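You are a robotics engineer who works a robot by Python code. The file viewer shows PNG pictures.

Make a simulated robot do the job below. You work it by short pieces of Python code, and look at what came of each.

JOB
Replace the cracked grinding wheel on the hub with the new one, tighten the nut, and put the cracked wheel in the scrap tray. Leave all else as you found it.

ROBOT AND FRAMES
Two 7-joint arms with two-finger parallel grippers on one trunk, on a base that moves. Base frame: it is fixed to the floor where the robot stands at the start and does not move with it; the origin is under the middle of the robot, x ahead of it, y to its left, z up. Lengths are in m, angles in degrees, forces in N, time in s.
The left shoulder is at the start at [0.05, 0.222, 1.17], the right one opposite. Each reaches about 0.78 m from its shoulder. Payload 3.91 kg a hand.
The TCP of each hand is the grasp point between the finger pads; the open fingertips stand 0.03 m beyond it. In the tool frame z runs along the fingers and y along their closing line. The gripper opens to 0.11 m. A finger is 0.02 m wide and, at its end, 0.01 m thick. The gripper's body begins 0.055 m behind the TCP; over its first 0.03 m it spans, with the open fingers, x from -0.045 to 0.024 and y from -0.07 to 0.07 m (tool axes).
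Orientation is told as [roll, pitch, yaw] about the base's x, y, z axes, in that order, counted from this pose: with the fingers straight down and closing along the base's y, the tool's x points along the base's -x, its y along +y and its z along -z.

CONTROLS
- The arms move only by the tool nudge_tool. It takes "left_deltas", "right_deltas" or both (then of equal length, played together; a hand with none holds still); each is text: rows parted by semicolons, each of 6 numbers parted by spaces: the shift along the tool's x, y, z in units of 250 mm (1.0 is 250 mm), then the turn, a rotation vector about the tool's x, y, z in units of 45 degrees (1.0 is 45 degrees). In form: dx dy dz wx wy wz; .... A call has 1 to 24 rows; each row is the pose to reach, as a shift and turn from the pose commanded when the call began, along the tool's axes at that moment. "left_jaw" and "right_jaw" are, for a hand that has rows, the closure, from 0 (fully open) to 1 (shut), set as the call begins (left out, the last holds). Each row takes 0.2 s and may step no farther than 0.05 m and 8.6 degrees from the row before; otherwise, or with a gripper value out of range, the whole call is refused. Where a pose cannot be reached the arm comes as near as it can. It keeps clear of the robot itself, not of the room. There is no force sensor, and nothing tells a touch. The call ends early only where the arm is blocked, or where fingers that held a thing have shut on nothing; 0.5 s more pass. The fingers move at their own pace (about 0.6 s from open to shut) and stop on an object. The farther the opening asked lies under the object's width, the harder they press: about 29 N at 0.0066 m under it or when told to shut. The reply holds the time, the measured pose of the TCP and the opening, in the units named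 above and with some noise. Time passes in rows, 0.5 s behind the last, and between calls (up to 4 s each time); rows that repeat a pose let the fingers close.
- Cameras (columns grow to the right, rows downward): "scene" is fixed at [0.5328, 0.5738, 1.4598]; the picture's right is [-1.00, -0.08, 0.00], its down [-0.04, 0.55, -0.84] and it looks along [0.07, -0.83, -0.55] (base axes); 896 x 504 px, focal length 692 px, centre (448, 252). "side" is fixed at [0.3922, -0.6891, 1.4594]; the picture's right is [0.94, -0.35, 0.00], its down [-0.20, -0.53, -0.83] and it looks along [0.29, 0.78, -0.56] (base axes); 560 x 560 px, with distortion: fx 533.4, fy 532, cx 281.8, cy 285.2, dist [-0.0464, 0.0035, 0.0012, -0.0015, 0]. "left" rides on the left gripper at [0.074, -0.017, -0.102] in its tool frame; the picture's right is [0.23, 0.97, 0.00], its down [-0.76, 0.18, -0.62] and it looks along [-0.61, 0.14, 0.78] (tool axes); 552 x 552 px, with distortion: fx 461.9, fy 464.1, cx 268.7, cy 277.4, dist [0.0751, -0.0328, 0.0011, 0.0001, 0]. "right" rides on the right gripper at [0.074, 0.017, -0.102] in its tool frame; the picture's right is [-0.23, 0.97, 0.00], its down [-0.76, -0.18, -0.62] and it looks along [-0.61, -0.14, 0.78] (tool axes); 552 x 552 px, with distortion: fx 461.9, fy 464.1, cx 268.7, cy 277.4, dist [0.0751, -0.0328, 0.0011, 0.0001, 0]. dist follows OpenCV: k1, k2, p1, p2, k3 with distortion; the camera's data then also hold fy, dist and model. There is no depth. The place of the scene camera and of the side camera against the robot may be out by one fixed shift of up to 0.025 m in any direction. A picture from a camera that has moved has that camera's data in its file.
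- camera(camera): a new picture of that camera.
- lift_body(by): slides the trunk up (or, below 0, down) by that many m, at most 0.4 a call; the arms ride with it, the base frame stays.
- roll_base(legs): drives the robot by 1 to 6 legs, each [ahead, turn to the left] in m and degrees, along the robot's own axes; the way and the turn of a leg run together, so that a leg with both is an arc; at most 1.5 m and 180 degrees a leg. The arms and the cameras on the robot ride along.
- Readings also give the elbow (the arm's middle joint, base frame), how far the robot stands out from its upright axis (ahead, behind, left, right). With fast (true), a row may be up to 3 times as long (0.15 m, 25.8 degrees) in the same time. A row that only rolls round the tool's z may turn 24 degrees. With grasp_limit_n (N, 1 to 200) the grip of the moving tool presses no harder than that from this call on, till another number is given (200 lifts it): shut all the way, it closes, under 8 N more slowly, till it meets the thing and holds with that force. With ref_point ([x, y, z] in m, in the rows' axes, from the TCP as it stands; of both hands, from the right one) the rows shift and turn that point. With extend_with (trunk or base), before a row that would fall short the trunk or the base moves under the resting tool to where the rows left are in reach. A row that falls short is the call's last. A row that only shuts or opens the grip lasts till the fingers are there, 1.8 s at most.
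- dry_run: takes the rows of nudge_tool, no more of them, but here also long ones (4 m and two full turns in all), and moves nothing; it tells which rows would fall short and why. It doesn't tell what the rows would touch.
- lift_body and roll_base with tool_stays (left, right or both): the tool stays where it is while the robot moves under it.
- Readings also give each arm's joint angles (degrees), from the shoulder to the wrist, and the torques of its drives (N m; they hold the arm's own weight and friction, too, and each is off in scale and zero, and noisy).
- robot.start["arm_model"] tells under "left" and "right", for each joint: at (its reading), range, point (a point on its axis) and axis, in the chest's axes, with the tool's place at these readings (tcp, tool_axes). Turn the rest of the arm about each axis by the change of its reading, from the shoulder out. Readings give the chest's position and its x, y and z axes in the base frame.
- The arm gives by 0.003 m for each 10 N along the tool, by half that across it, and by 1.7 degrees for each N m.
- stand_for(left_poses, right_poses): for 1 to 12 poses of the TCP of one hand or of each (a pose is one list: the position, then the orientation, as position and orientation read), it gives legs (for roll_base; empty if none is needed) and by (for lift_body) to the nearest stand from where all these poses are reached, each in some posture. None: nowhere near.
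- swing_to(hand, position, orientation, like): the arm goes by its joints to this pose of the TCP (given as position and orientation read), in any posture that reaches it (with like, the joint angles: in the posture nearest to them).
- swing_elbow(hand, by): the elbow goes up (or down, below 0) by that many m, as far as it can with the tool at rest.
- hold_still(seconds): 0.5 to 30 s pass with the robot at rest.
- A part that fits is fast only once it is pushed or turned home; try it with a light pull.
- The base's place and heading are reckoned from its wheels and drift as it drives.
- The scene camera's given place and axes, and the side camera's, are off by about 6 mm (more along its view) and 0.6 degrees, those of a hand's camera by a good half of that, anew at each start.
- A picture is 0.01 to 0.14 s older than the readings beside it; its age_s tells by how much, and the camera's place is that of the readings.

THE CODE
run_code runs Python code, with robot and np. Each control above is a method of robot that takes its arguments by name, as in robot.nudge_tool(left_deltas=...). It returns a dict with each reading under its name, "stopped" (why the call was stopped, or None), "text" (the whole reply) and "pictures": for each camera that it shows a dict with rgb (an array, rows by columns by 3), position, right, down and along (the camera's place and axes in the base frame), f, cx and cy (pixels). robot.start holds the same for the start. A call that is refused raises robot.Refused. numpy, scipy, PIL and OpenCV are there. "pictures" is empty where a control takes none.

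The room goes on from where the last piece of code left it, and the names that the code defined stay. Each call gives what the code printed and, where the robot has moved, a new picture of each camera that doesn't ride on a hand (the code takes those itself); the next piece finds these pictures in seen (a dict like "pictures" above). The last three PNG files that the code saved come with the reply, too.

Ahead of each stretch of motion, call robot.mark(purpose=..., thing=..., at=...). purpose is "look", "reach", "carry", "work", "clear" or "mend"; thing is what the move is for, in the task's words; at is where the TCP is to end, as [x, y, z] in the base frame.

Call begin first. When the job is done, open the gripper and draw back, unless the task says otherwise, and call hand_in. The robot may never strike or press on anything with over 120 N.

Request:
begin()

```text
The code runs in /workdir/runs/start0.
clock: 0.0
left_position: [0.3254, 0.1044, 1.1459]
left_orientation: [0.0, 0.0, 0.0]
left_finger_gap: 0.1099
left_joint angles: [112.8, 36.3, -80.8, 116.7, 117.1, -101.2, 84.5]
left_joint torques: [11.34, -1.03, 5.31, -2.45, 0.02, 0.04, 0.08]
left_elbow: [0.2816, 0.3845, 1.2709]
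right_position: [0.2978, -0.1679, 1.1679]
right_orientation: [0.0, -0.1, 0.0]
right_finger_gap: 0.1102
right_joint angles: [102.6, 45.5, -61.4, 122.6, -59.9, 115.2, -93.7]
right_joint torques: [8.78, -1.89, 2.96, -2.53, -0.04, 0.12, 0.01]
right_elbow: [0.2647, -0.4219, 1.2263]
trunk travel left (down, up): [-0.412, 0.07]
robot x, y, heading: [-0.0023, -0.0007, 0.0]
stands out: [0.37, 0.293, 0.444, 0.491]
chest position: [0.0004, 0.0004, 1.1705]
chest axes: [[1.0, 0.0, 0.0], [0.0, 1.0, 0.0], [0.0, 0.0, 1.0]]
at 0 s; pictures: scene, side
```

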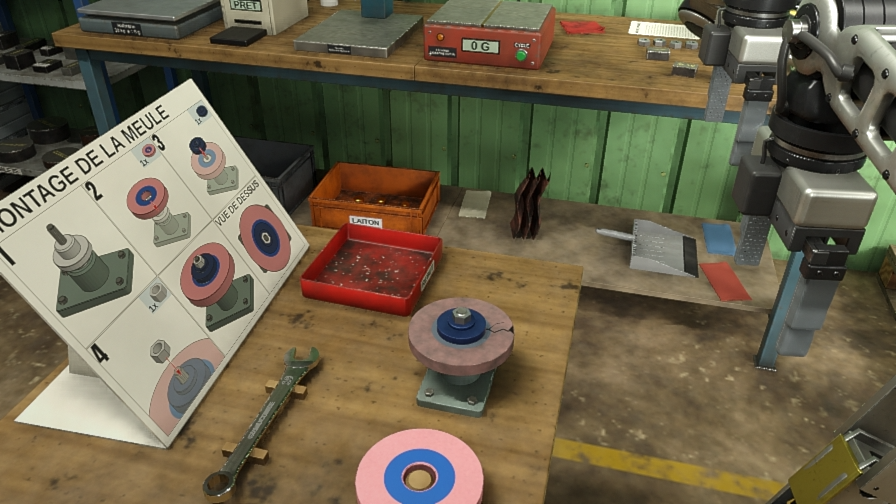

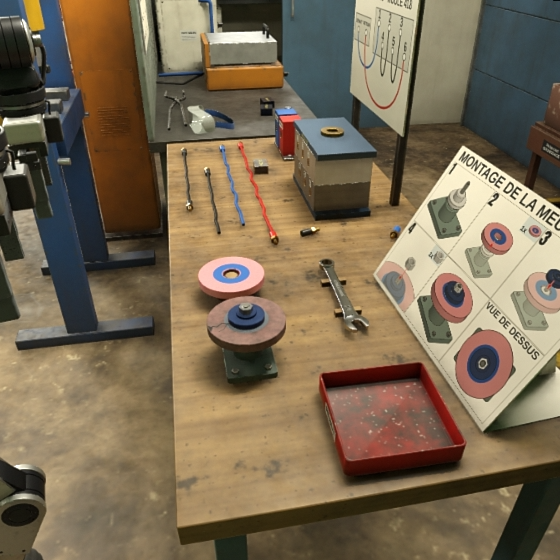

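```python
from PIL import Image
import cv2, json
S=robot.start
print(S.keys())
for k,v in S['pictures'].items():
    print(k,{a:(b if a!='rgb' else b.shape) for a,b in v.items()})
print(S['arm_model'])
def save(img,name,box=None,sc=1):
    im=Image.fromarray(img)
    if box: im=im.crop(box)
    if sc!=1: im=im.resize((int(im.width*sc),int(im.height*sc)),Image.BICUBIC)
    im.save(name)
save(S['pictures']['scene']['rgb'],'a.png',(0,60,330,460),3)
L=robot.camera(camera='left');R=robot.camera(camera='right')
print(L['text'])
save(np.hstack([L['pictures']['left']['rgb'],R['pictures']['right']['rgb']]),'b.png')
save(S['pictures']['scene']['rgb'],'c.png',(180,200,560,504),3)
```

```text
dict_keys(['stopped', 'text', 'clock', 'left_position', 'left_orientation', 'left_finger_gap', 'left_joint angles', 'left_joint torques', 'left_elbow', 'right_position', 'right_orientation', 'right_finger_gap', 'right_joint angles', 'right_joint torques', 'right_elbow', 'trunk travel left (down, up)', 'robot x, y, heading', 'stands out', 'chest position', 'chest axes', 'pictures', 'arm_model'])
scene {'position': array([0.5328, 0.5738, 1.4598]), 'right': array([-0.9966, -0.0822,  0.    ]), 'down': array([-0.045 ,  0.5452, -0.8371]), 'along': array([ 0.0689, -0.8343, -0.547 ]), 'f': 692.4, 'cx': 448.0, 'cy': 252.0, 'age_s': 0.037, 'rgb': (504, 896, 3)}
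right {'position': array([ 0.2246, -0.1502,  1.2711]), 'right': array([2.285e-01, 9.736e-01, 8.000e-04]), 'down': array([ 0.7611, -0.1791,  0.6234]), 'along': array([ 0.607 , -0.1418, -0.7819]), 'f': 461.9, 'cx': 268.7, 'cy': 277.4, 'fy': 464.1, 'dist': array([ 0.0751, -0.0328,  0.0011,  0.0001,  0.    ]), 'model': 'radial', 'age_s': 0.019, 'rgb': (552, 552, 3)}
left {'position': array([0.2499, 0.0873, 1.2473]), 'right': array([-2.286e-01,  9.735e-01,  1.000e-04]), 'down': array([0.761 , 0.1787, 0.6237]), 'along': array([ 0.6072,  0.1427, -0.7817]), 'f': 461.9, 'cx': 268.7, 'cy': 277.4, 'fy': 464.1, 'dist': array([ 0.0751, -0.0328,  0.0011,  0.0001,  0.    ]), 'model': 'radial', 'age_s': 0.023, 'rgb': (552, 552, 3)}
side {'position': array([ 0.3922, -0.6891,  1.4594]), 'right': array([ 0.9375, -0.3481,  0.    ]), 'down': array([-0.195 , -0.525 , -0.8285]), 'along': array([ 0.2884,  0.7766, -0.5601]), 'f': 533.4, 'cx': 281.8, 'cy': 285.2, 'fy': 532.0, 'dist': array([-0.0464,  0.0035,  0.0012, -0.0015,  0.    ]), 'model': 'radial', 'age_s': 0.043, 'rgb': (560, 560, 3)}
{'left': {'at': [112.83, 36.34, -80.83, 116.65, 117.11, -101.17, 84.53], 'range': [[-66.0, 170.0], [-23.0, 147.0], [-147.0, 147.0], [2.0, 144.0], [-164.0, 164.0], [-115.0, 115.0], [-172.0, 172.0]], 'point': [[0.05, 0.1578, 0.0], [0.05, 0.2222, 0.0], [0.1163, 0.2751, 0.0279], [0.2805, 0.3827, 0.1005], [0.3067, 0.2961, 0.1273], [0.325, 0.1049, 0.1653], [0.325, 0.1049, 0.1103]], 'axis': [[0.0, -1.0, 0.0], [-0.388, 0.0, 0.9217], [-0.7424, -0.5925, -0.3126], [0.4701, -0.1283, -0.8733], [-0.0935, 0.9766, -0.1939], [-0.9954, -0.0953, 0.0], [0.0, 0.0001, 1.0]], 'slides': [False, False, False, False, False, False, False], 'tcp': [0.325, 0.1049, -0.0247], 'tool_axes': [[-1.0, -0.0001, 0.0], [-0.0001, 1.0, -0.0001], [0.0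, -0.0001, -1.0]]}, 'right': {'at': [102.59, 45.49, -61.44, 122.56, -59.88, 115.16, -93.68], 'range': [[-66.0, 170.0], [-23.0, 147.0], [-147.0, 147.0], [2.0, 144.0], [-164.0, 164.0], [-115.0, 115.0], [-172.0, 172.0]], 'point': [[0.05, -0.1578, 0.0], [0.05, -0.2222, 0.0], [0.1111, -0.2859, 0.0136], [0.2638, -0.4221, 0.0576], [0.2862, -0.3443, 0.1059], [0.2978, -0.1676, 0.1893], [0.2977, -0.1675, 0.1343]], 'axis': [[0.0, -1.0, 0.0], [0.218, 0.0, -0.9759], [0.6842, -0.7131, 0.1529], [-0.5242, -0.3352, 0.7828], [0.0591, 0.9027, 0.4261], [-0.9979, 0.065, 0.0007], [-0.0006, 0.0011, -1.0]], 'slides': [False, False, False, False, False, False, False], 'tcp': [0.2977, -0.1673, -0.0007], 'tool_axes': [[-1.0, 0.0008, 0.0006], [0.0008, 1.0, 0.0011], [-0.0006, 0.0011, -1.0]]}}
taken
at 0 s; pictures: a.png, b.png, c.png
```

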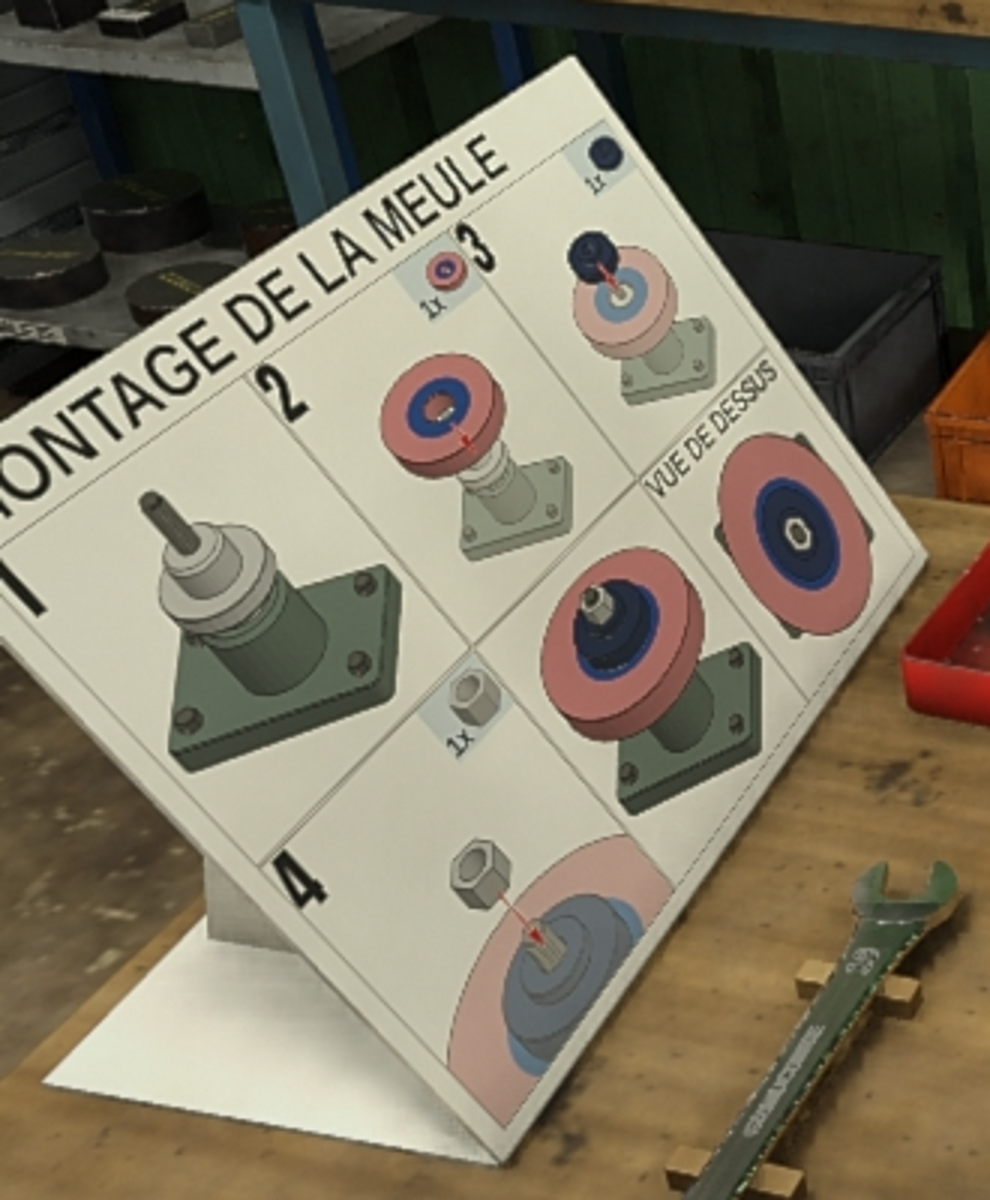

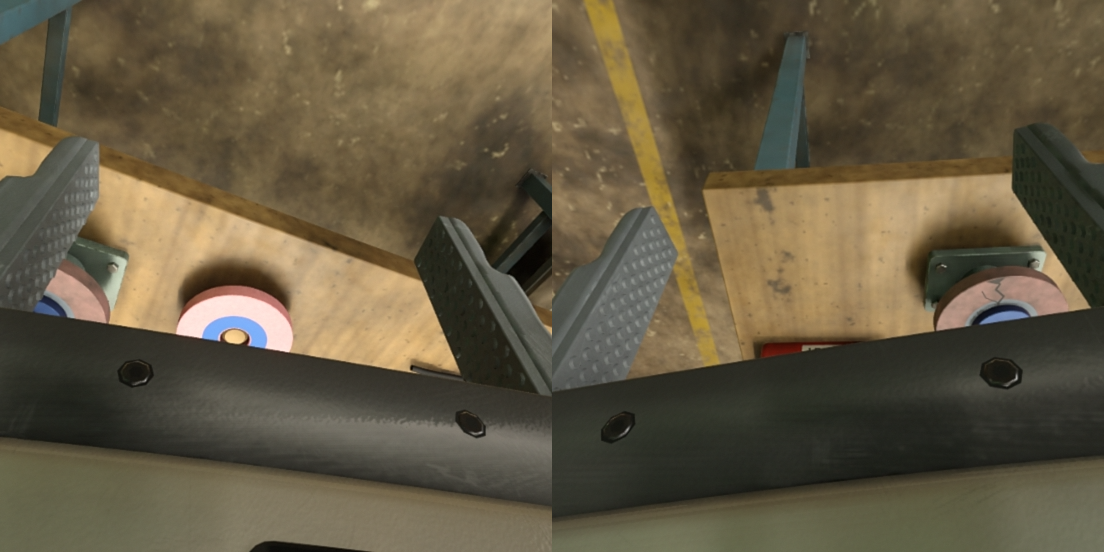

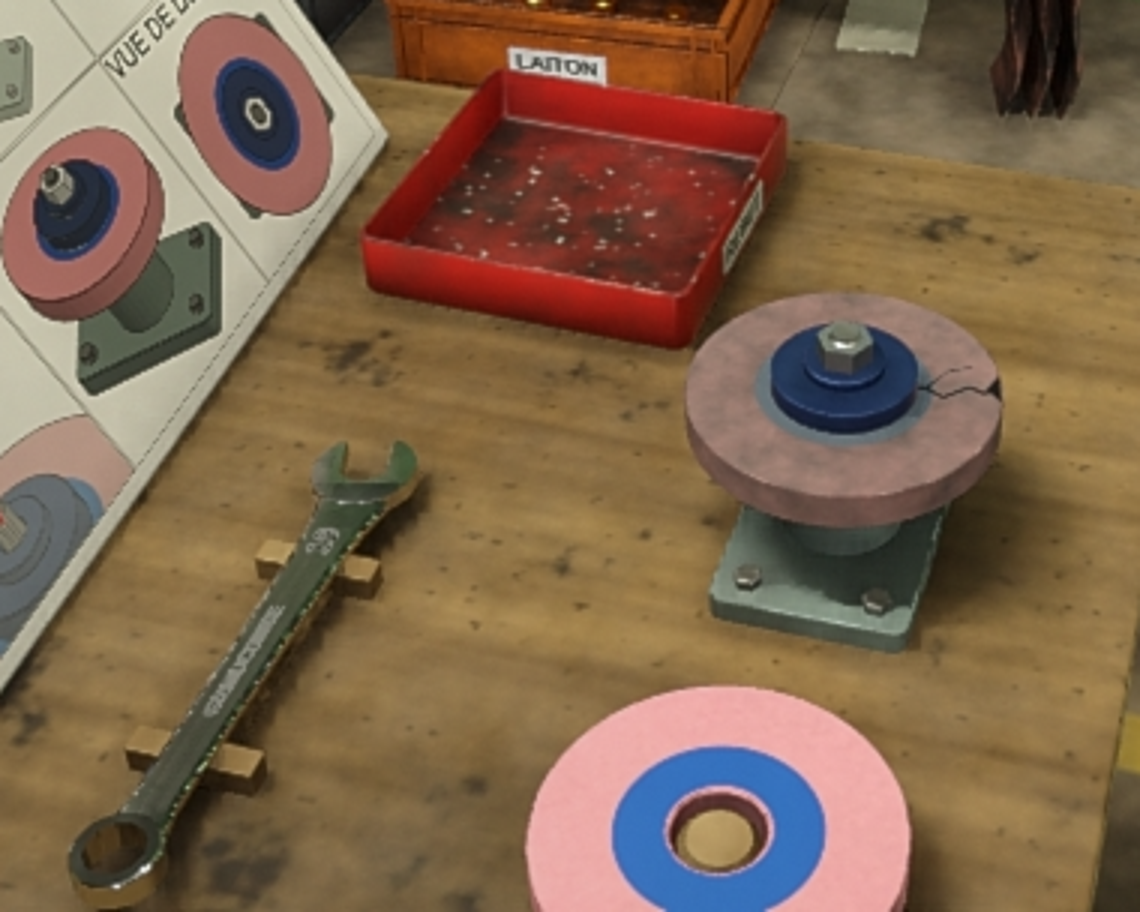

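```python
P0=S['pictures']
def grid(img,box,sc,name,step=10):
    im=Image.fromarray(img).crop(box).resize((int((box[2]-box[0])*sc),int((box[3]-box[1])*sc)),Image.BICUBIC)
    a=np.array(im)
    for x in range((box[0]//step+1)*step,box[2],step):
        X=int((x+0.5-box[0])*sc); cv2.line(a,(X,0),(X,8),(255,255,0),1); 
        if x%(2*step)==0: cv2.putText(a,str(x),(X-12,20),0,0.4,(255,255,0),1)
    for y in range((box[1]//step+1)*step,box[3],step):
        Y=int((y+0.5-box[1])*sc); cv2.line(a,(0,Y),(8,Y),(255,255,0),1); 
        if y%(2*step)==0: cv2.putText(a,str(y),(10,Y+4),0,0.4,(255,255,0),1)
    Image.fromarray(a).save(name)
    return a
grid(P0['side']['rgb'],(180,240,380,400),6,'a.png')
grid(P0['scene']['rgb'],(390,280,530,430),7,'b.png')
grid(P0['side']['rgb'],(360,130,560,450),4,'c.png')
```

```text
at 0 s; pictures: a.png, b.png, c.png
```

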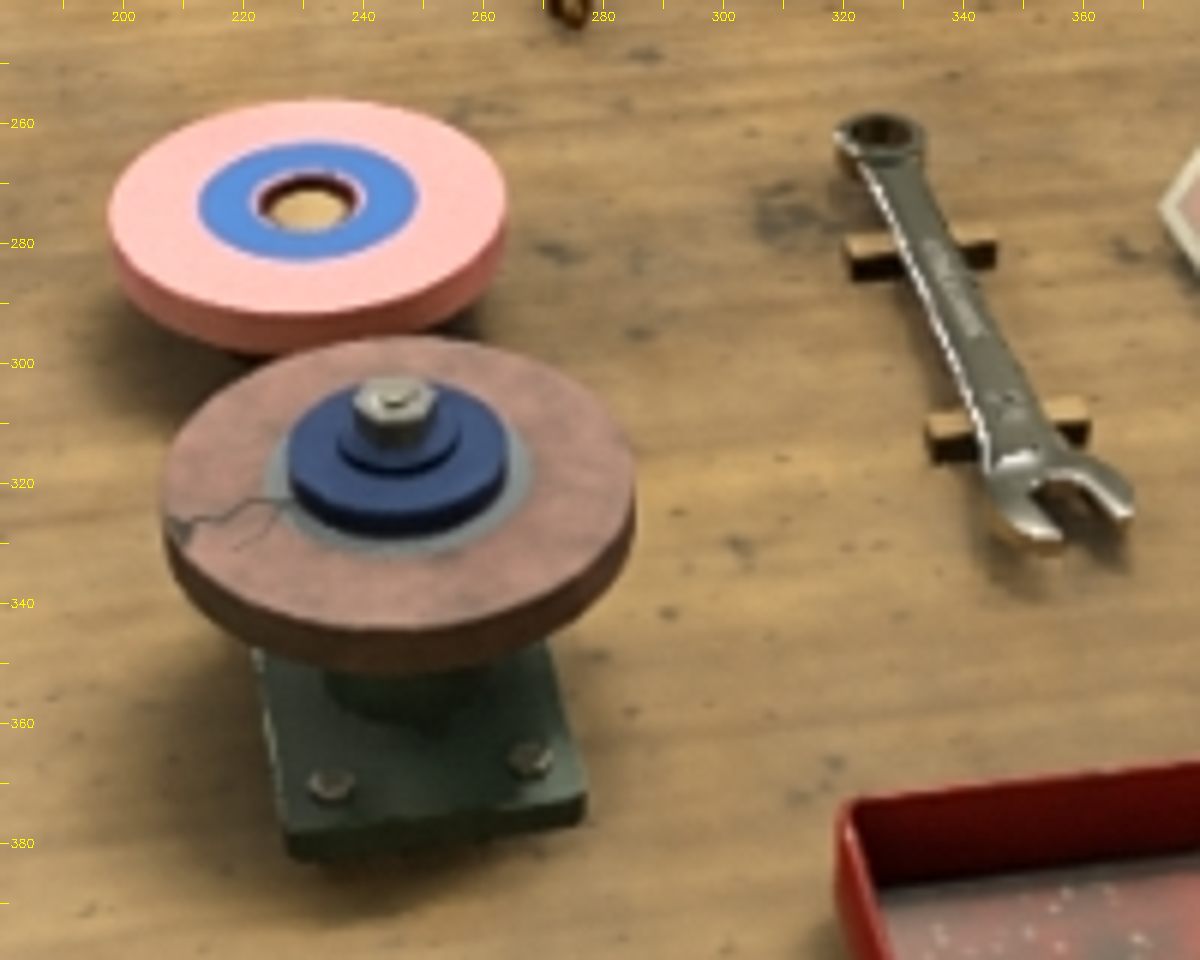

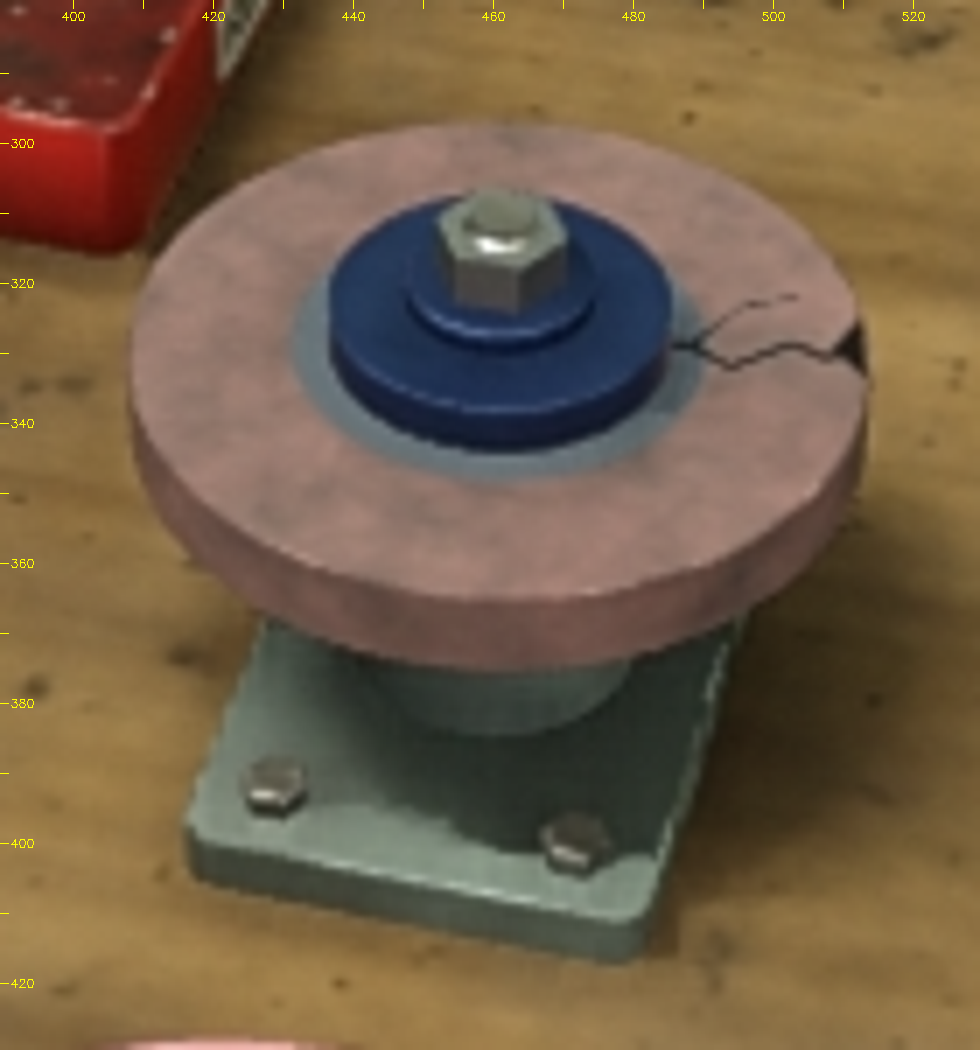

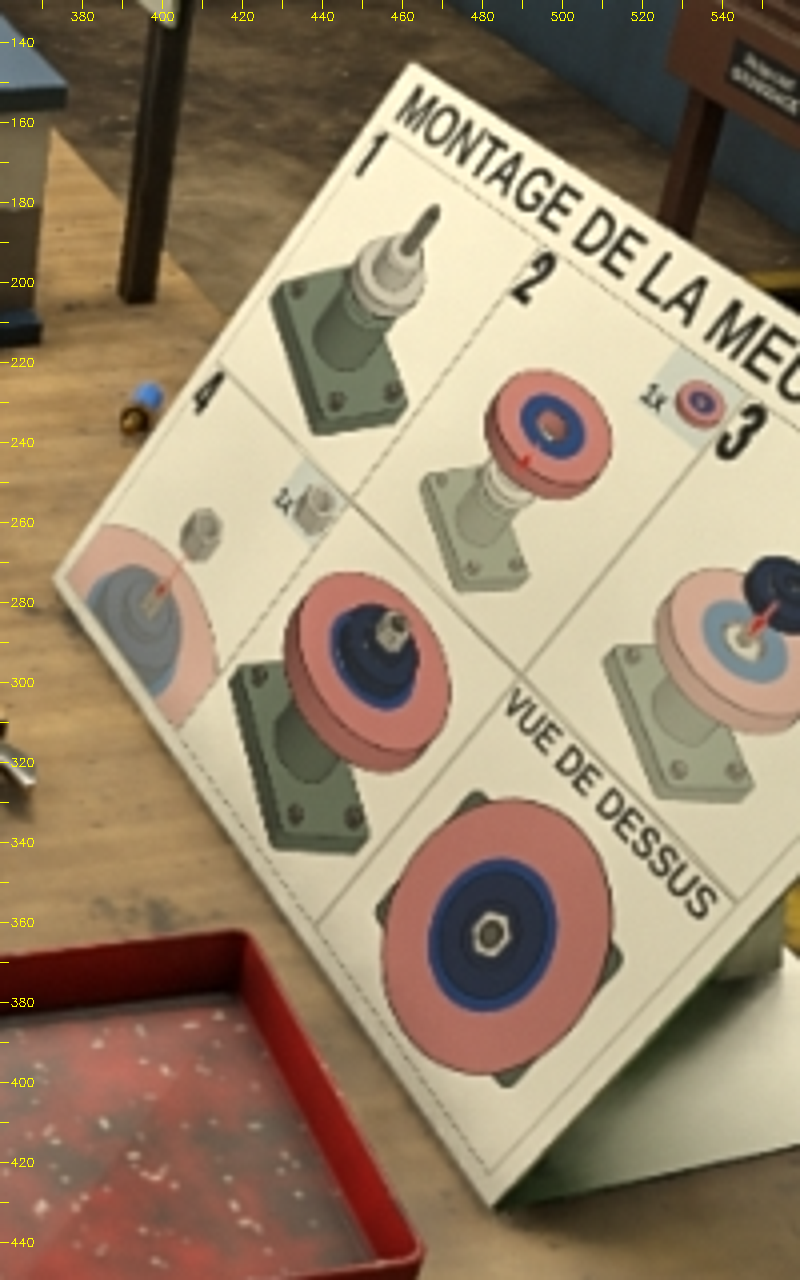

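```python
from scipy.spatial.transform import Rotation as Rot
from scipy.optimize import least_squares
np.set_printoptions(precision=4,suppress=True,linewidth=150)
def KD(c):
    K=np.array([[c['f'],0,c['cx']],[0,c.get('fy',c['f']),c['cy']],[0,0,1.]])
    D=np.array(c.get('dist',np.zeros(5)),float)
    return K,D
def CR(c):
    M=np.array([c['right'],c['down'],c['along']],float).T
    u,_,vt=np.linalg.svd(M); return u@vt
def ray(c,uv):
    K,D=KD(c)
    p=cv2.undistortPoints(np.array([[uv]],float),K,D)[0,0]
    d=CR(c)@np.array([p[0],p[1],1]); return np.array(c['position'],float),d/np.linalg.norm(d)
def proj(c,P):
    K,D=KD(c); P=np.atleast_2d(P)
    q=(P-np.array(c['position']))@CR(c)
    return cv2.projectPoints(q.reshape(-1,1,3).astype(float),np.zeros(3),np.zeros(3),K,D)[0].reshape(-1,2)
def tri(*obs):
    A=np.zeros((3,3));b=np.zeros(3);rs=[]
    for c,uv in obs:
        o,d=ray(c,uv);M=np.eye(3)-np.outer(d,d);A+=M;b+=M@o;rs.append((o,M))
    p=np.linalg.solve(A,b)
    return p,[round(float(np.linalg.norm(M@(p-o))),4) for o,M in rs]
def onz(c,uv,z):
    o,d=ray(c,uv); return o+d*(z-o[2])/d[2]
sc,sd,lc,rc=P0['scene'],P0['side'],P0['left'],P0['right']
print('nut',tri((sc,(461.3,310.5)),(sd,(245.2,304.7))))
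print('crack',tri((sc,(488.5,329)),(sd,(225.5,323))))
print('crack rim',tri((sc,(512.5,329)),(sd,(208.5,327.5)),(rc,(1003-552,276))))
print('new',tri((sc,(419.5,476.7)),(sd,(230.7,273)),(lc,(235,338))))
print('ring',tri((sc,(218,482)),(sd,(326.3,261.3))))
print('jaw1',tri((sc,(313,347.5)),(sd,(354,329))))
print('jaw2',tri((sc,(293.5,347.5)),(sd,(366.5,325))))
print('tray',tri((sc,(406,298)),(sd,(320,373))))
print('tray',tri((sc,(302,278)),(sd,(421,362.5))))
print('tray',tri((sc,(442,238)),(sd,(343,463))))
print('tray',tri((sc,(347,223.5)),(sd,(465,444))))
print('table corner',tri((sc,(583,266)),(sd,(177,528)),(rc,(703-552,190))))
print('card',tri((sc,(167,447)),(sd,(373,274))))
print('card',tri((sc,(309,245)),(sd,(483,431))))
```

```text
nut (array([ 0.5696, -0.0473,  0.9743]), [0.0008, 0.0008])
crack (array([ 0.5372, -0.0482,  0.9483]), [0.0, 0.0])
crack rim (array([ 0.5098, -0.0512,  0.9486]), [0.0006, 0.0006, 0.0008])
new (array([0.596 , 0.1354, 0.9137]), [0.0018, 0.0025, 0.003])
ring (array([0.7974, 0.1444, 0.8941]), [0.0006, 0.0006])
jaw1 (array([ 0.7544, -0.0664,  0.8891]), [0.0003, 0.0003])
jaw2 (array([ 0.779 , -0.0645,  0.8893]), [0.0007, 0.0007])
tray (array([ 0.6498, -0.1587,  0.9034]), [0.0004, 0.0004])
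tray (array([ 0.8019, -0.1935,  0.904 ]), [0.0024, 0.0024])
tray (array([ 0.6142, -0.3159,  0.9009]), [0.0013, 0.0013])
tray (array([ 0.7707, -0.3474,  0.9024]), [0.0028, 0.0028])
table corner (array([ 0.4022, -0.3086,  0.8685]), [0.0025, 0.0023, 0.0042])
card (array([0.877 , 0.0914, 0.8772]), [0.0011, 0.0011])
card (array([ 0.8273, -0.3211,  0.8758]), [0.0022, 0.0022])
at 0 s; pictures: none, as the robot has not moved
```

```python
grid(lc['rgb'],(20,220,320,370),4,'a.png')
grid(rc['rgb'],(130,140,552,370),3,'b.png')
grid(sc['rgb'],(190,335,340,504),6,'c.png')
```

```text
at 0 s; pictures: a.png, b.png, c.png
```

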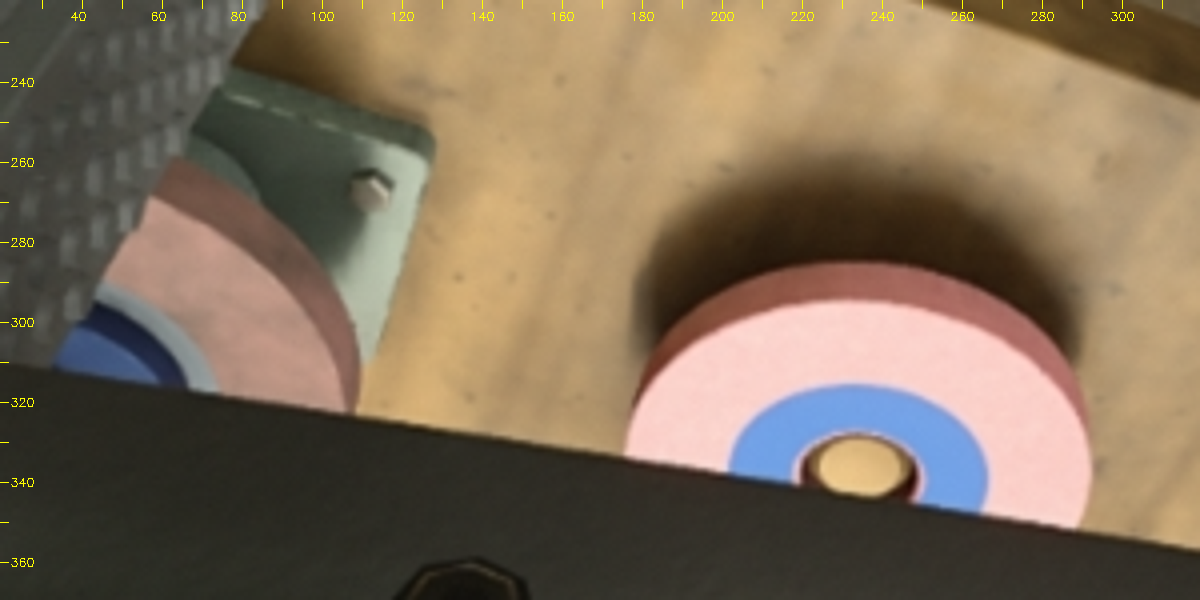

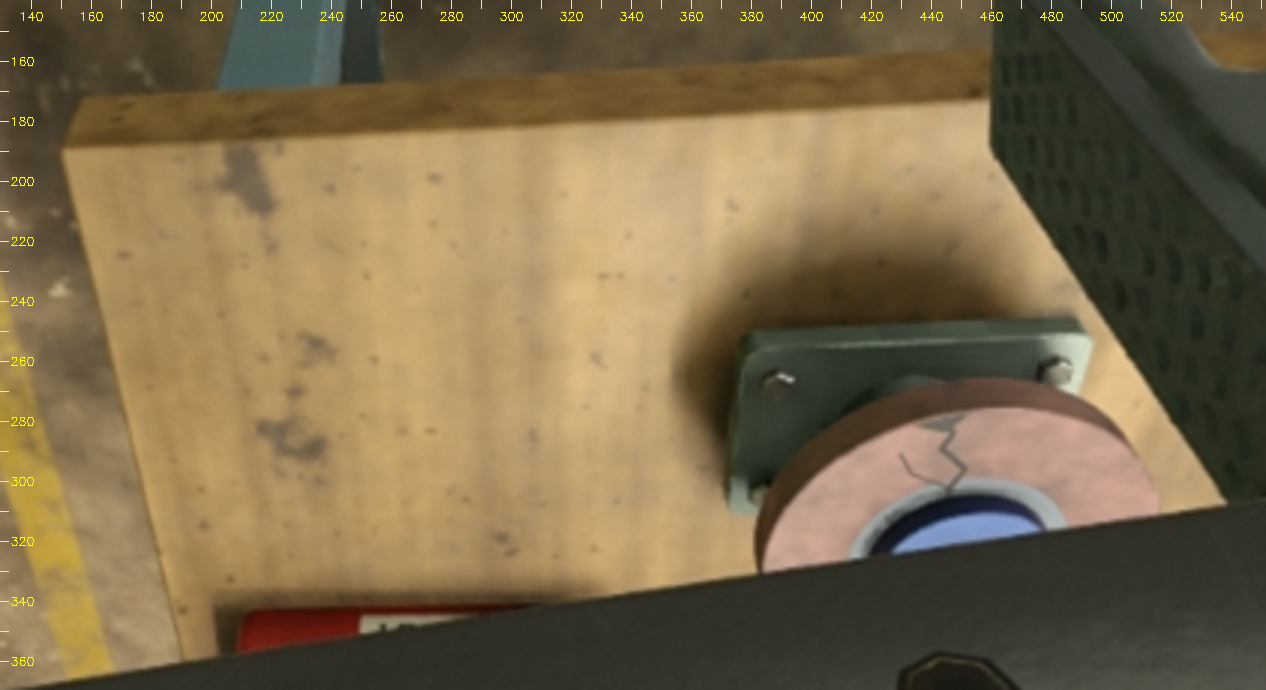

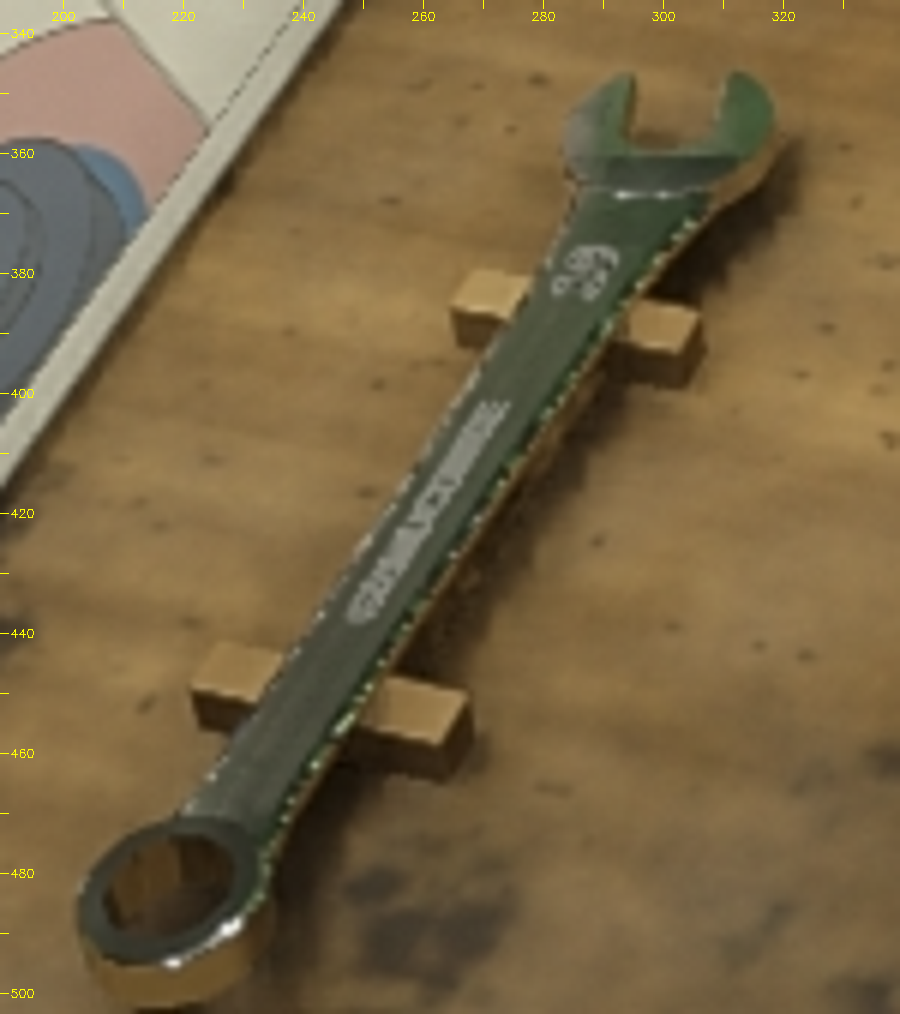

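```python
from scipy.ndimage import map_coordinates, gaussian_filter
def avgpic(name,n=6):
    ps=[robot.camera(camera=name)['pictures'][name] for _ in range(n)]
    c=dict(ps[-1]); c['rgb']=np.clip(np.mean([p['rgb'].astype(float) for p in ps],0)+0.5,0,255).astype(np.uint8)
    for k in ('position','right','down','along'): c[k]=np.mean([p[k] for p in ps],0)
    c['sd']=np.std([p['position'] for p in ps],0)
    return c
A0={k:avgpic(k) for k in ('scene','side','left','right')}
for k in A0: print(k,A0[k]['position'],A0[k]['sd'],A0[k]['along'])
print(robot.camera(camera='left').keys())
def circ(cx,cy,z,r,a):
    a=np.radians(a); return np.c_[cx+r*np.cos(a),cy+r*np.sin(a),np.full(len(a),z)]
def overlay(c,curves,box,s,name=None,col=(0,255,0)):
    a=np.array(Image.fromarray(c['rgb']).crop(box).resize((int((box[2]-box[0])*s),int((box[3]-box[1])*s)),Image.BICUBIC))
    for P in curves:
        for u in proj(c,P):
            if np.all(np.abs(u)<5000): cv2.circle(a,(int((u[0]+.5-box[0])*s),int((u[1]+.5-box[1])*s)),1,col,-1)
    if name: Image.fromarray(a).save(name)
    return a
aa=np.arange(0,360,5.)
cv=[circ(.5705,-.048,.949,.0625,aa),circ(.5705,-.048,.933,.0625,aa),circ(.5705,-.048,.949,.035,aa),circ(.5705,-.048,.958,.029,aa),circ(.597,.135,.914,.0625,aa),circ(.597,.135,.914,.035,aa),circ(.597,.135,.914,.016,aa)]
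overlay(A0['scene'],cv,(340,280,540,504),4,'a.png')
overlay(A0['side'],cv,(180,240,300,390),6,'b.png')
a=overlay(A0['left'],cv,(20,220,320,370),4);b=overlay(A0['right'],cv,(252,220,552,370),4);Image.fromarray(np.vstack([a,b])).save('c.png')
```

```text
scene [0.5328 0.5738 1.4598] [0. 0. 0.] [ 0.0689 -0.8343 -0.547 ]
side [ 0.3922 -0.6891  1.4594] [0. 0. 0.] [ 0.2884  0.7766 -0.5601]
left [0.2499 0.0873 1.2473] [0. 0. 0.] [ 0.6072  0.1427 -0.7817]
right [ 0.2246 -0.1502  1.2711] [0. 0. 0.] [ 0.607  -0.1418 -0.7819]
dict_keys(['stopped', 'text', 'taken', 'pictures'])
at 0 s; pictures: a.png, b.png, c.png
```

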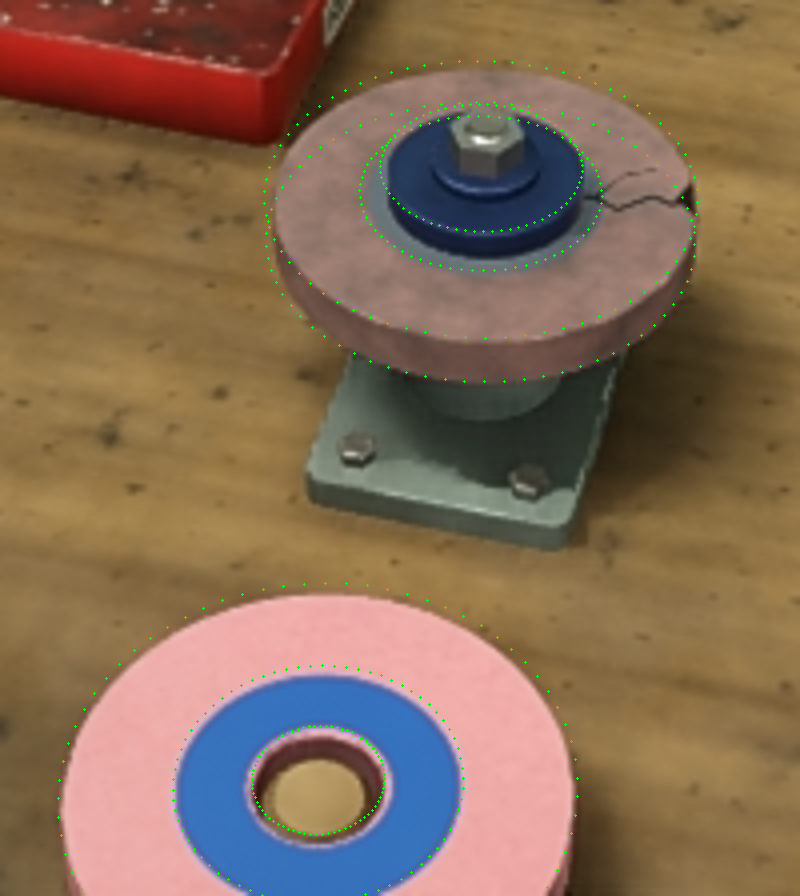

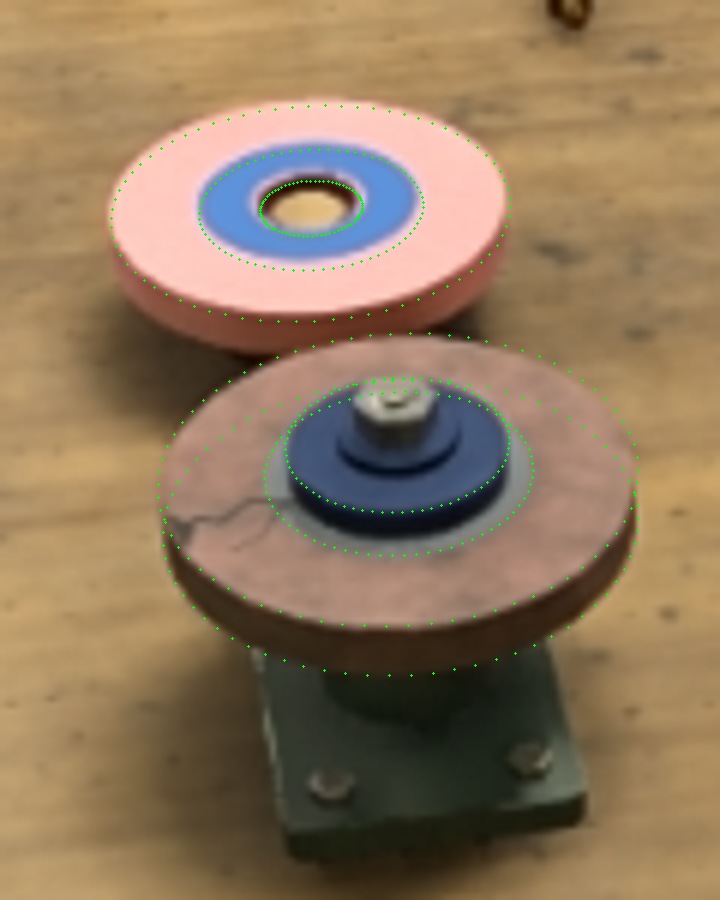

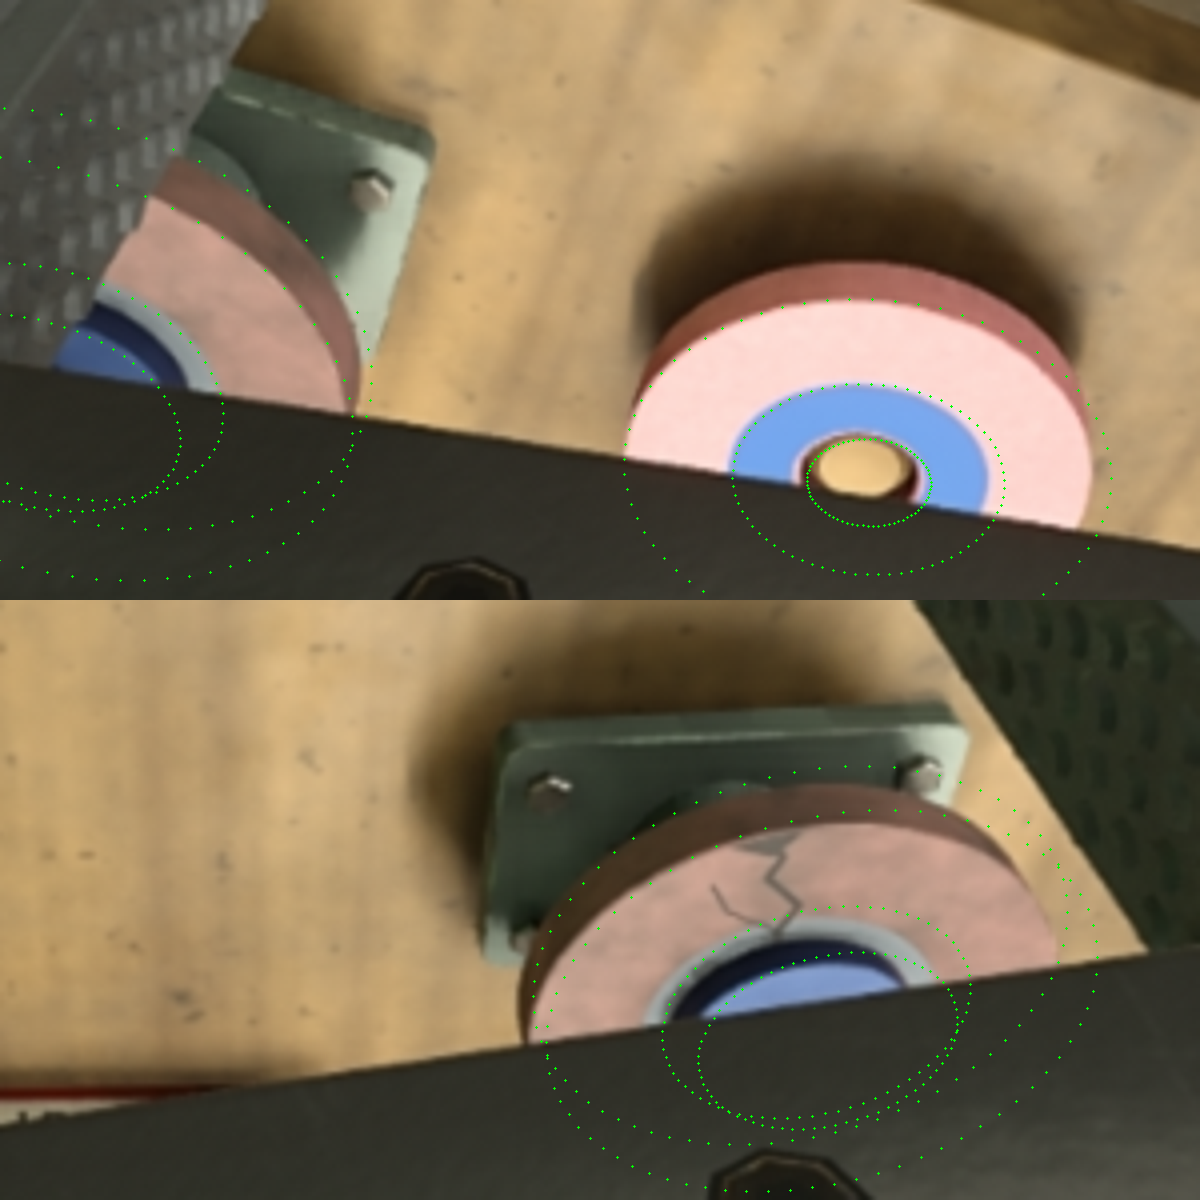

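```python
print('leg R foot',onz(rc,(235,34),0),onz(rc,(256,34),0))
print('leg L',onz(lc,(50,12),0),onz(lc,(70,10),0))
print('edge',onz(lc,(120,168),.868),onz(lc,(415,278),.868),onz(rc,(151,190),.868),onz(rc,(458,173),.868),onz(sc,(545,500),.868),onz(sd,(168,145),.868))
print('side leg', onz(sd,(215,540),.83),onz(sd,(247,536),.83))
print('card', onz(sc,(167,447),.87),onz(sc,(309,245),.87))
for poses in ([[0.778,0.012,0.905,0,0,82]],[[0.778,0.012,0.905,0,0,82],[0.57,-0.048,0.99,0,0,0],[0.51,-0.035,0.94,90,0,-102]]):
    print(robot.stand_for(right_poses=poses)['text'])
print(robot.stand_for(left_poses=[[0.778,0.012,0.905,0,0,-98]])['text'])
save(A0['scene']['rgb'],'a.png',(596,0,896,504),2.5)
save(A0['side']['rgb'],'b.png',(0,0,280,560),2.2)
```

```text
leg R foot [ 0.4525 -0.2875  0.    ] [ 0.4641 -0.2374  0.    ]
leg L [ 0.5693 -0.36    0.    ] [ 0.5539 -0.3152  0.    ]
edge [0.4554 0.0017 0.868 ] [0.5103 0.3054 0.868 ] [ 0.407  -0.3093  0.868 ] [ 0.457  -0.0225  0.868 ] [0.4721 0.1192 0.868 ] [0.6339 1.0314 0.868 ]
side leg [ 0.442  -0.3177  0.83  ] [ 0.4808 -0.3264  0.83  ]
card [0.8799 0.086  0.87  ] [ 0.8278 -0.3278  0.87  ]
legs: [[0.0, 14.0], [0.3092, 0.0], [0.0, -14.0]]
by: 0.0
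legs: [[0.0, 45.0], [0.3182, 0.0], [0.0, -30.0]]
by: 0.0
legs: [[0.0, 14.0], [0.3092, 0.0], [0.0, -29.0]]
by: 0.0
at 0 s; pictures: scene, side, a.png, b.png
```

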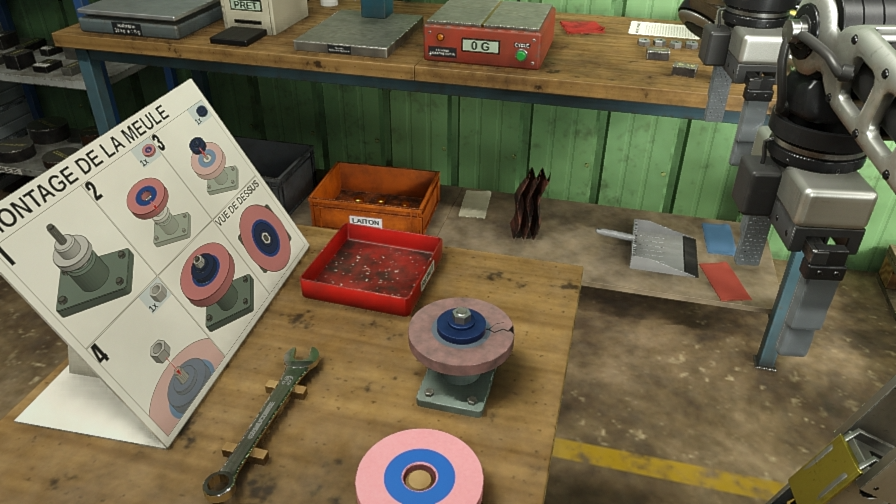

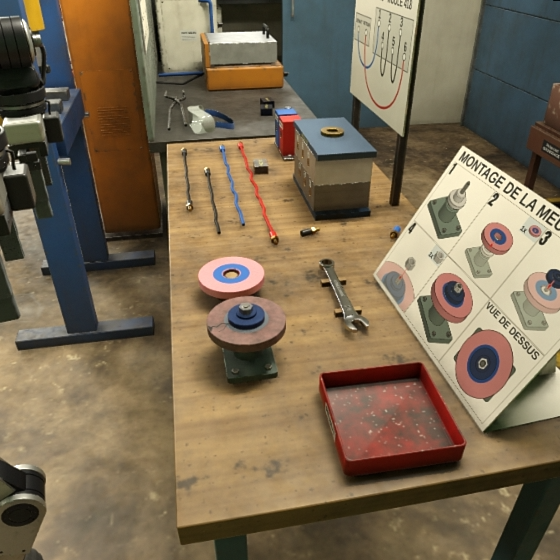

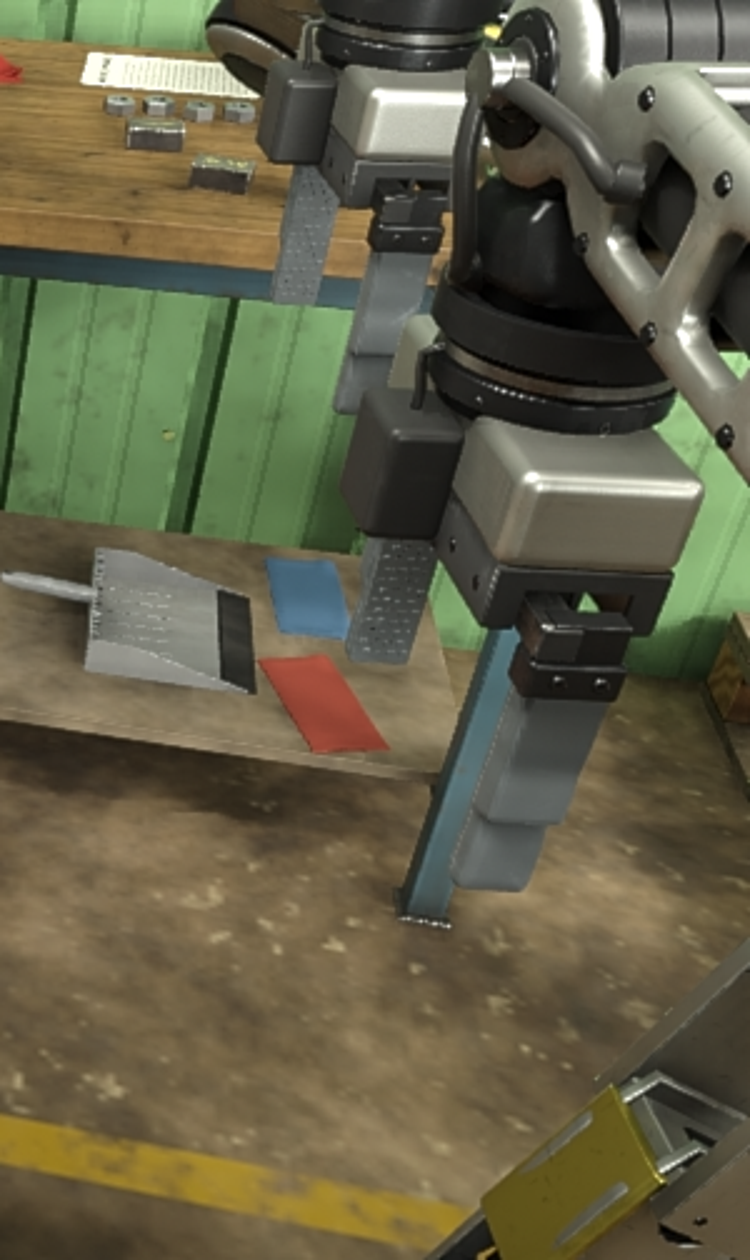

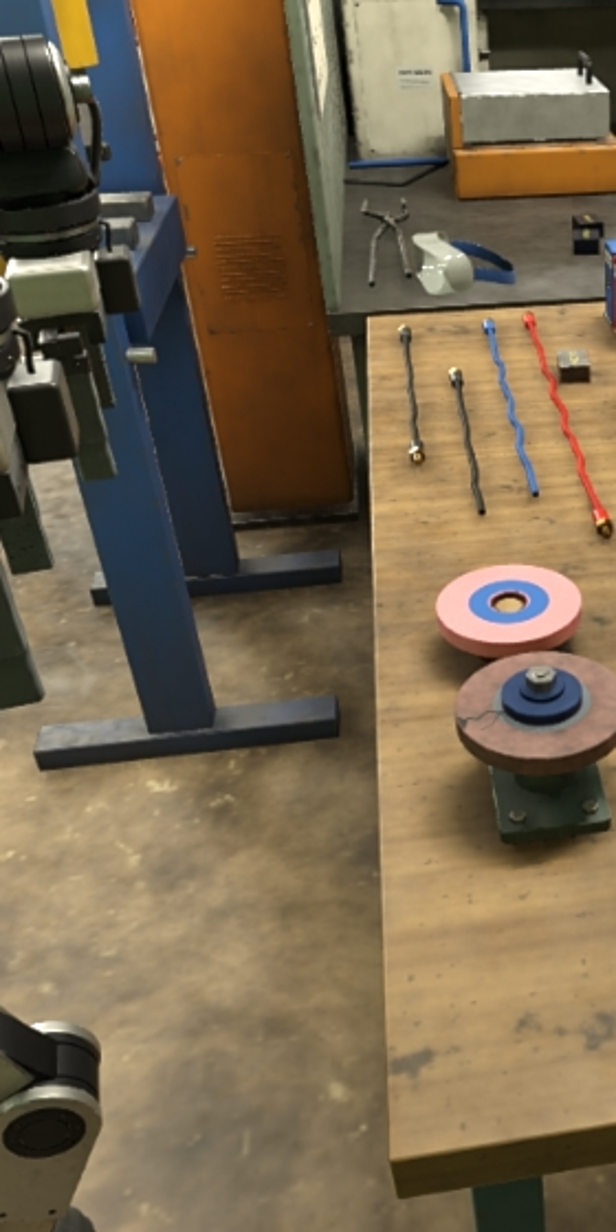

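```python
def ony(c,uv,y):
    o,d=ray(c,uv); return o+d*(y-o[1])/d[1]
print('knee',[ony(sd,(45,480),y) for y in(-.1,0,.1)])
print('thigh',[ony(sc,(790,480),y) for y in(-.1,0,.1)],[ony(sc,(895,380),y) for y in(-.1,0,.1)])
print('card top',tri((sc,(192,78)),(sd,(600,240))))
print('blue foot',onz(sd,(17,349),0),onz(sd,(154,335),0))
AM=S['arm_model']
def fk(h,q,full=False):
    m=AM[h];R=np.eye(3);t=np.zeros(3);pts=[];axs=[]
    for i in range(7):
        p=np.array(m['point'][i]);a=np.array(m['axis'][i]);a=a/np.linalg.norm(a)
        pts.append(R@p+t);axs.append(R@a)
        Ri=Rot.from_rotvec(a*np.radians(q[i]-m['at'][i])).as_matrix()
        t=t+R@(p-Ri@p);R=R@Ri
    P=R@np.array(m['tcp'])+t; T=R@np.array(m['tool_axes']).T
    return (P,T,np.array(pts),np.array(axs)) if full else (P,T)
R0=np.diag([-1.,1,-1])
def rpy2R(o): return Rot.from_euler('xyz',o,degrees=True).as_matrix()@R0
def R2rpy(R): return Rot.from_matrix(R@R0.T).as_euler('xyz',degrees=True)
def jac(h,q):
    P,T,pts,axs=fk(h,q,True)
    return np.vstack([np.cross(axs,P-pts).T,axs.T]),P,T,pts
def ik(h,P,R,q0,base=(0,0,0),cz=1.1705,w=0.02,margin=3):
    Rb=Rot.from_euler('z',base[2],degrees=True).as_matrix()
    Pc=Rb.T@(np.array(P)-np.array([base[0],base[1],cz]));Rc=Rb.T@R
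    rg=np.array(AM[h]['range']);lo=rg[:,0]+margin;hi=rg[:,1]-margin
    q0=np.clip(q0,lo+.01,hi-.01)
    def f(q):
        p,T=fk(h,q)
        return np.r_[(p-Pc)*1000,Rot.from_matrix(T@Rc.T).as_rotvec()*200,w*(q-q0)]
    def J(q):
        j=jac(h,q)[0]*np.pi/180
        return np.vstack([j[:3]*1000,j[3:]*200,w*np.eye(7)])
    r=least_squares(f,q0,J,bounds=(lo,hi),max_nfev=100)
    el=Rb@fk(h,r.x,True)[2][3]+np.array([base[0],base[1],cz])
    return r.x,np.linalg.norm(r.fun[:6]),el
qR=np.array(S['right_joint angles']);qL=np.array(S['left_joint angles'])
for base in [(0.2,0,0),(0.22,0,0),(0.25,0,0),(0.2,0.02,10),(0.18,0.02,12),(0.2,-0.015,-8)]:
  for cz in (1.17,1.10):
    q,e,el=ik('right',[0.778,0.012,0.905],rpy2R([0,0,82]),qR,base,cz)
    q2,e2,el2=ik('left',[0.778,0.012,0.905],rpy2R([0,0,-98]),qL,base,cz)
    print(base,cz,'R',q.round(),round(e,1),'L',q2.round(),round(e2,1))
```

```text
knee [array([ 0.2286, -0.1   ,  0.7677]), array([0.2008, 0.    , 0.6503]), array([0.173 , 0.1   , 0.5329])]
thigh [array([ 0.1082, -0.1   ,  0.6627]), array([0.1712, 0.    , 0.781 ]), array([0.2342, 0.1   , 0.8993])] [array([ 0.0335, -0.1   ,  0.8586]), array([0.1076, 0.    , 0.9479]), array([0.1817, 0.1   , 1.0371])]
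card top (array([ 0.9499, -0.3001,  1.1478]), [0.0008, 0.0008])
blue foot [-0.061   1.2732  0.    ] [0.4955 1.1668 0.    ]
(0.2, 0, 0) 1.17 R [ 104.   -0. -130.   77.  -90.   48. -169.] 98.2 L [  85.   -6. -100.   33.   95.  -81.  -60.] 0.1
(0.2, 0, 0) 1.1 R [ 107.    4. -119.   80.  -90.   59. -169.] 105.1 L [ 92.  -4. -97.  37.  97. -87. -58.] 0.1
(0.22, 0, 0) 1.17 R [ 103.    1. -128.   80.  -90.   50. -169.] 89.7 L [  86.   -0. -100.   46.   94.  -80.  -52.] 0.1
(0.22, 0, 0) 1.1 R [ 106.    6. -117.   82.  -90.   62. -169.] 96.5 L [ 92.   1. -96.  49.  96. -87. -51.] 0.0
(0.25, 0, 0) 1.17 R [ 103.    3. -125.   84.  -90.   54. -169.] 77.0 L [  87.    5. -100.   60.   92.  -79.  -43.] 0.0
(0.25, 0, 0) 1.1 R [ 104.    7. -113.   86.  -90.   67. -169.] 83.5 L [ 93.   7. -96.  62.  95. -86. -43.] 0.0
(0.2, 0.02, 10) 1.17 R [ 107.   15. -133.   86.  -90.   49. -169.] 82.3 L [ 81. -20. -90.  24.  84. -78. -64.] 27.7
(0.2, 0.02, 10) 1.1 R [ 109.   20. -121.   89.  -90.   63. -169.] 90.1 L [ 89. -20. -90.  25.  89. -85. -63.] 24.6
(0.18, 0.02, 12) 1.17 R [ 107.   16. -136.   85.  -90.   47. -169.] 87.5 L [ 81. -20. -90.  25.  83. -75. -64.] 47.7
(0.18, 0.02, 12) 1.1 R [ 110.   21. -124.   88.  -90.   60. -169.] 95.6 L [ 89. -20. -90.  26.  89. -81. -64.] 44.5
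(0.2, -0.015, -8) 1.17 R [ 102.  -12. -130.   70.  -90.   45. -169.] 112.5 L [ 86.  15. -99.  56.  93. -79. -49.] 0.0
(0.2, -0.015, -8) 1.1 R [ 106.   -7. -119.   73.  -90.   55. -169.] 118.9 L [ 92.  16. -96.  58.  95. -87. -48.] 0.0
at 0 s; pictures: none, as the robot has not moved
```

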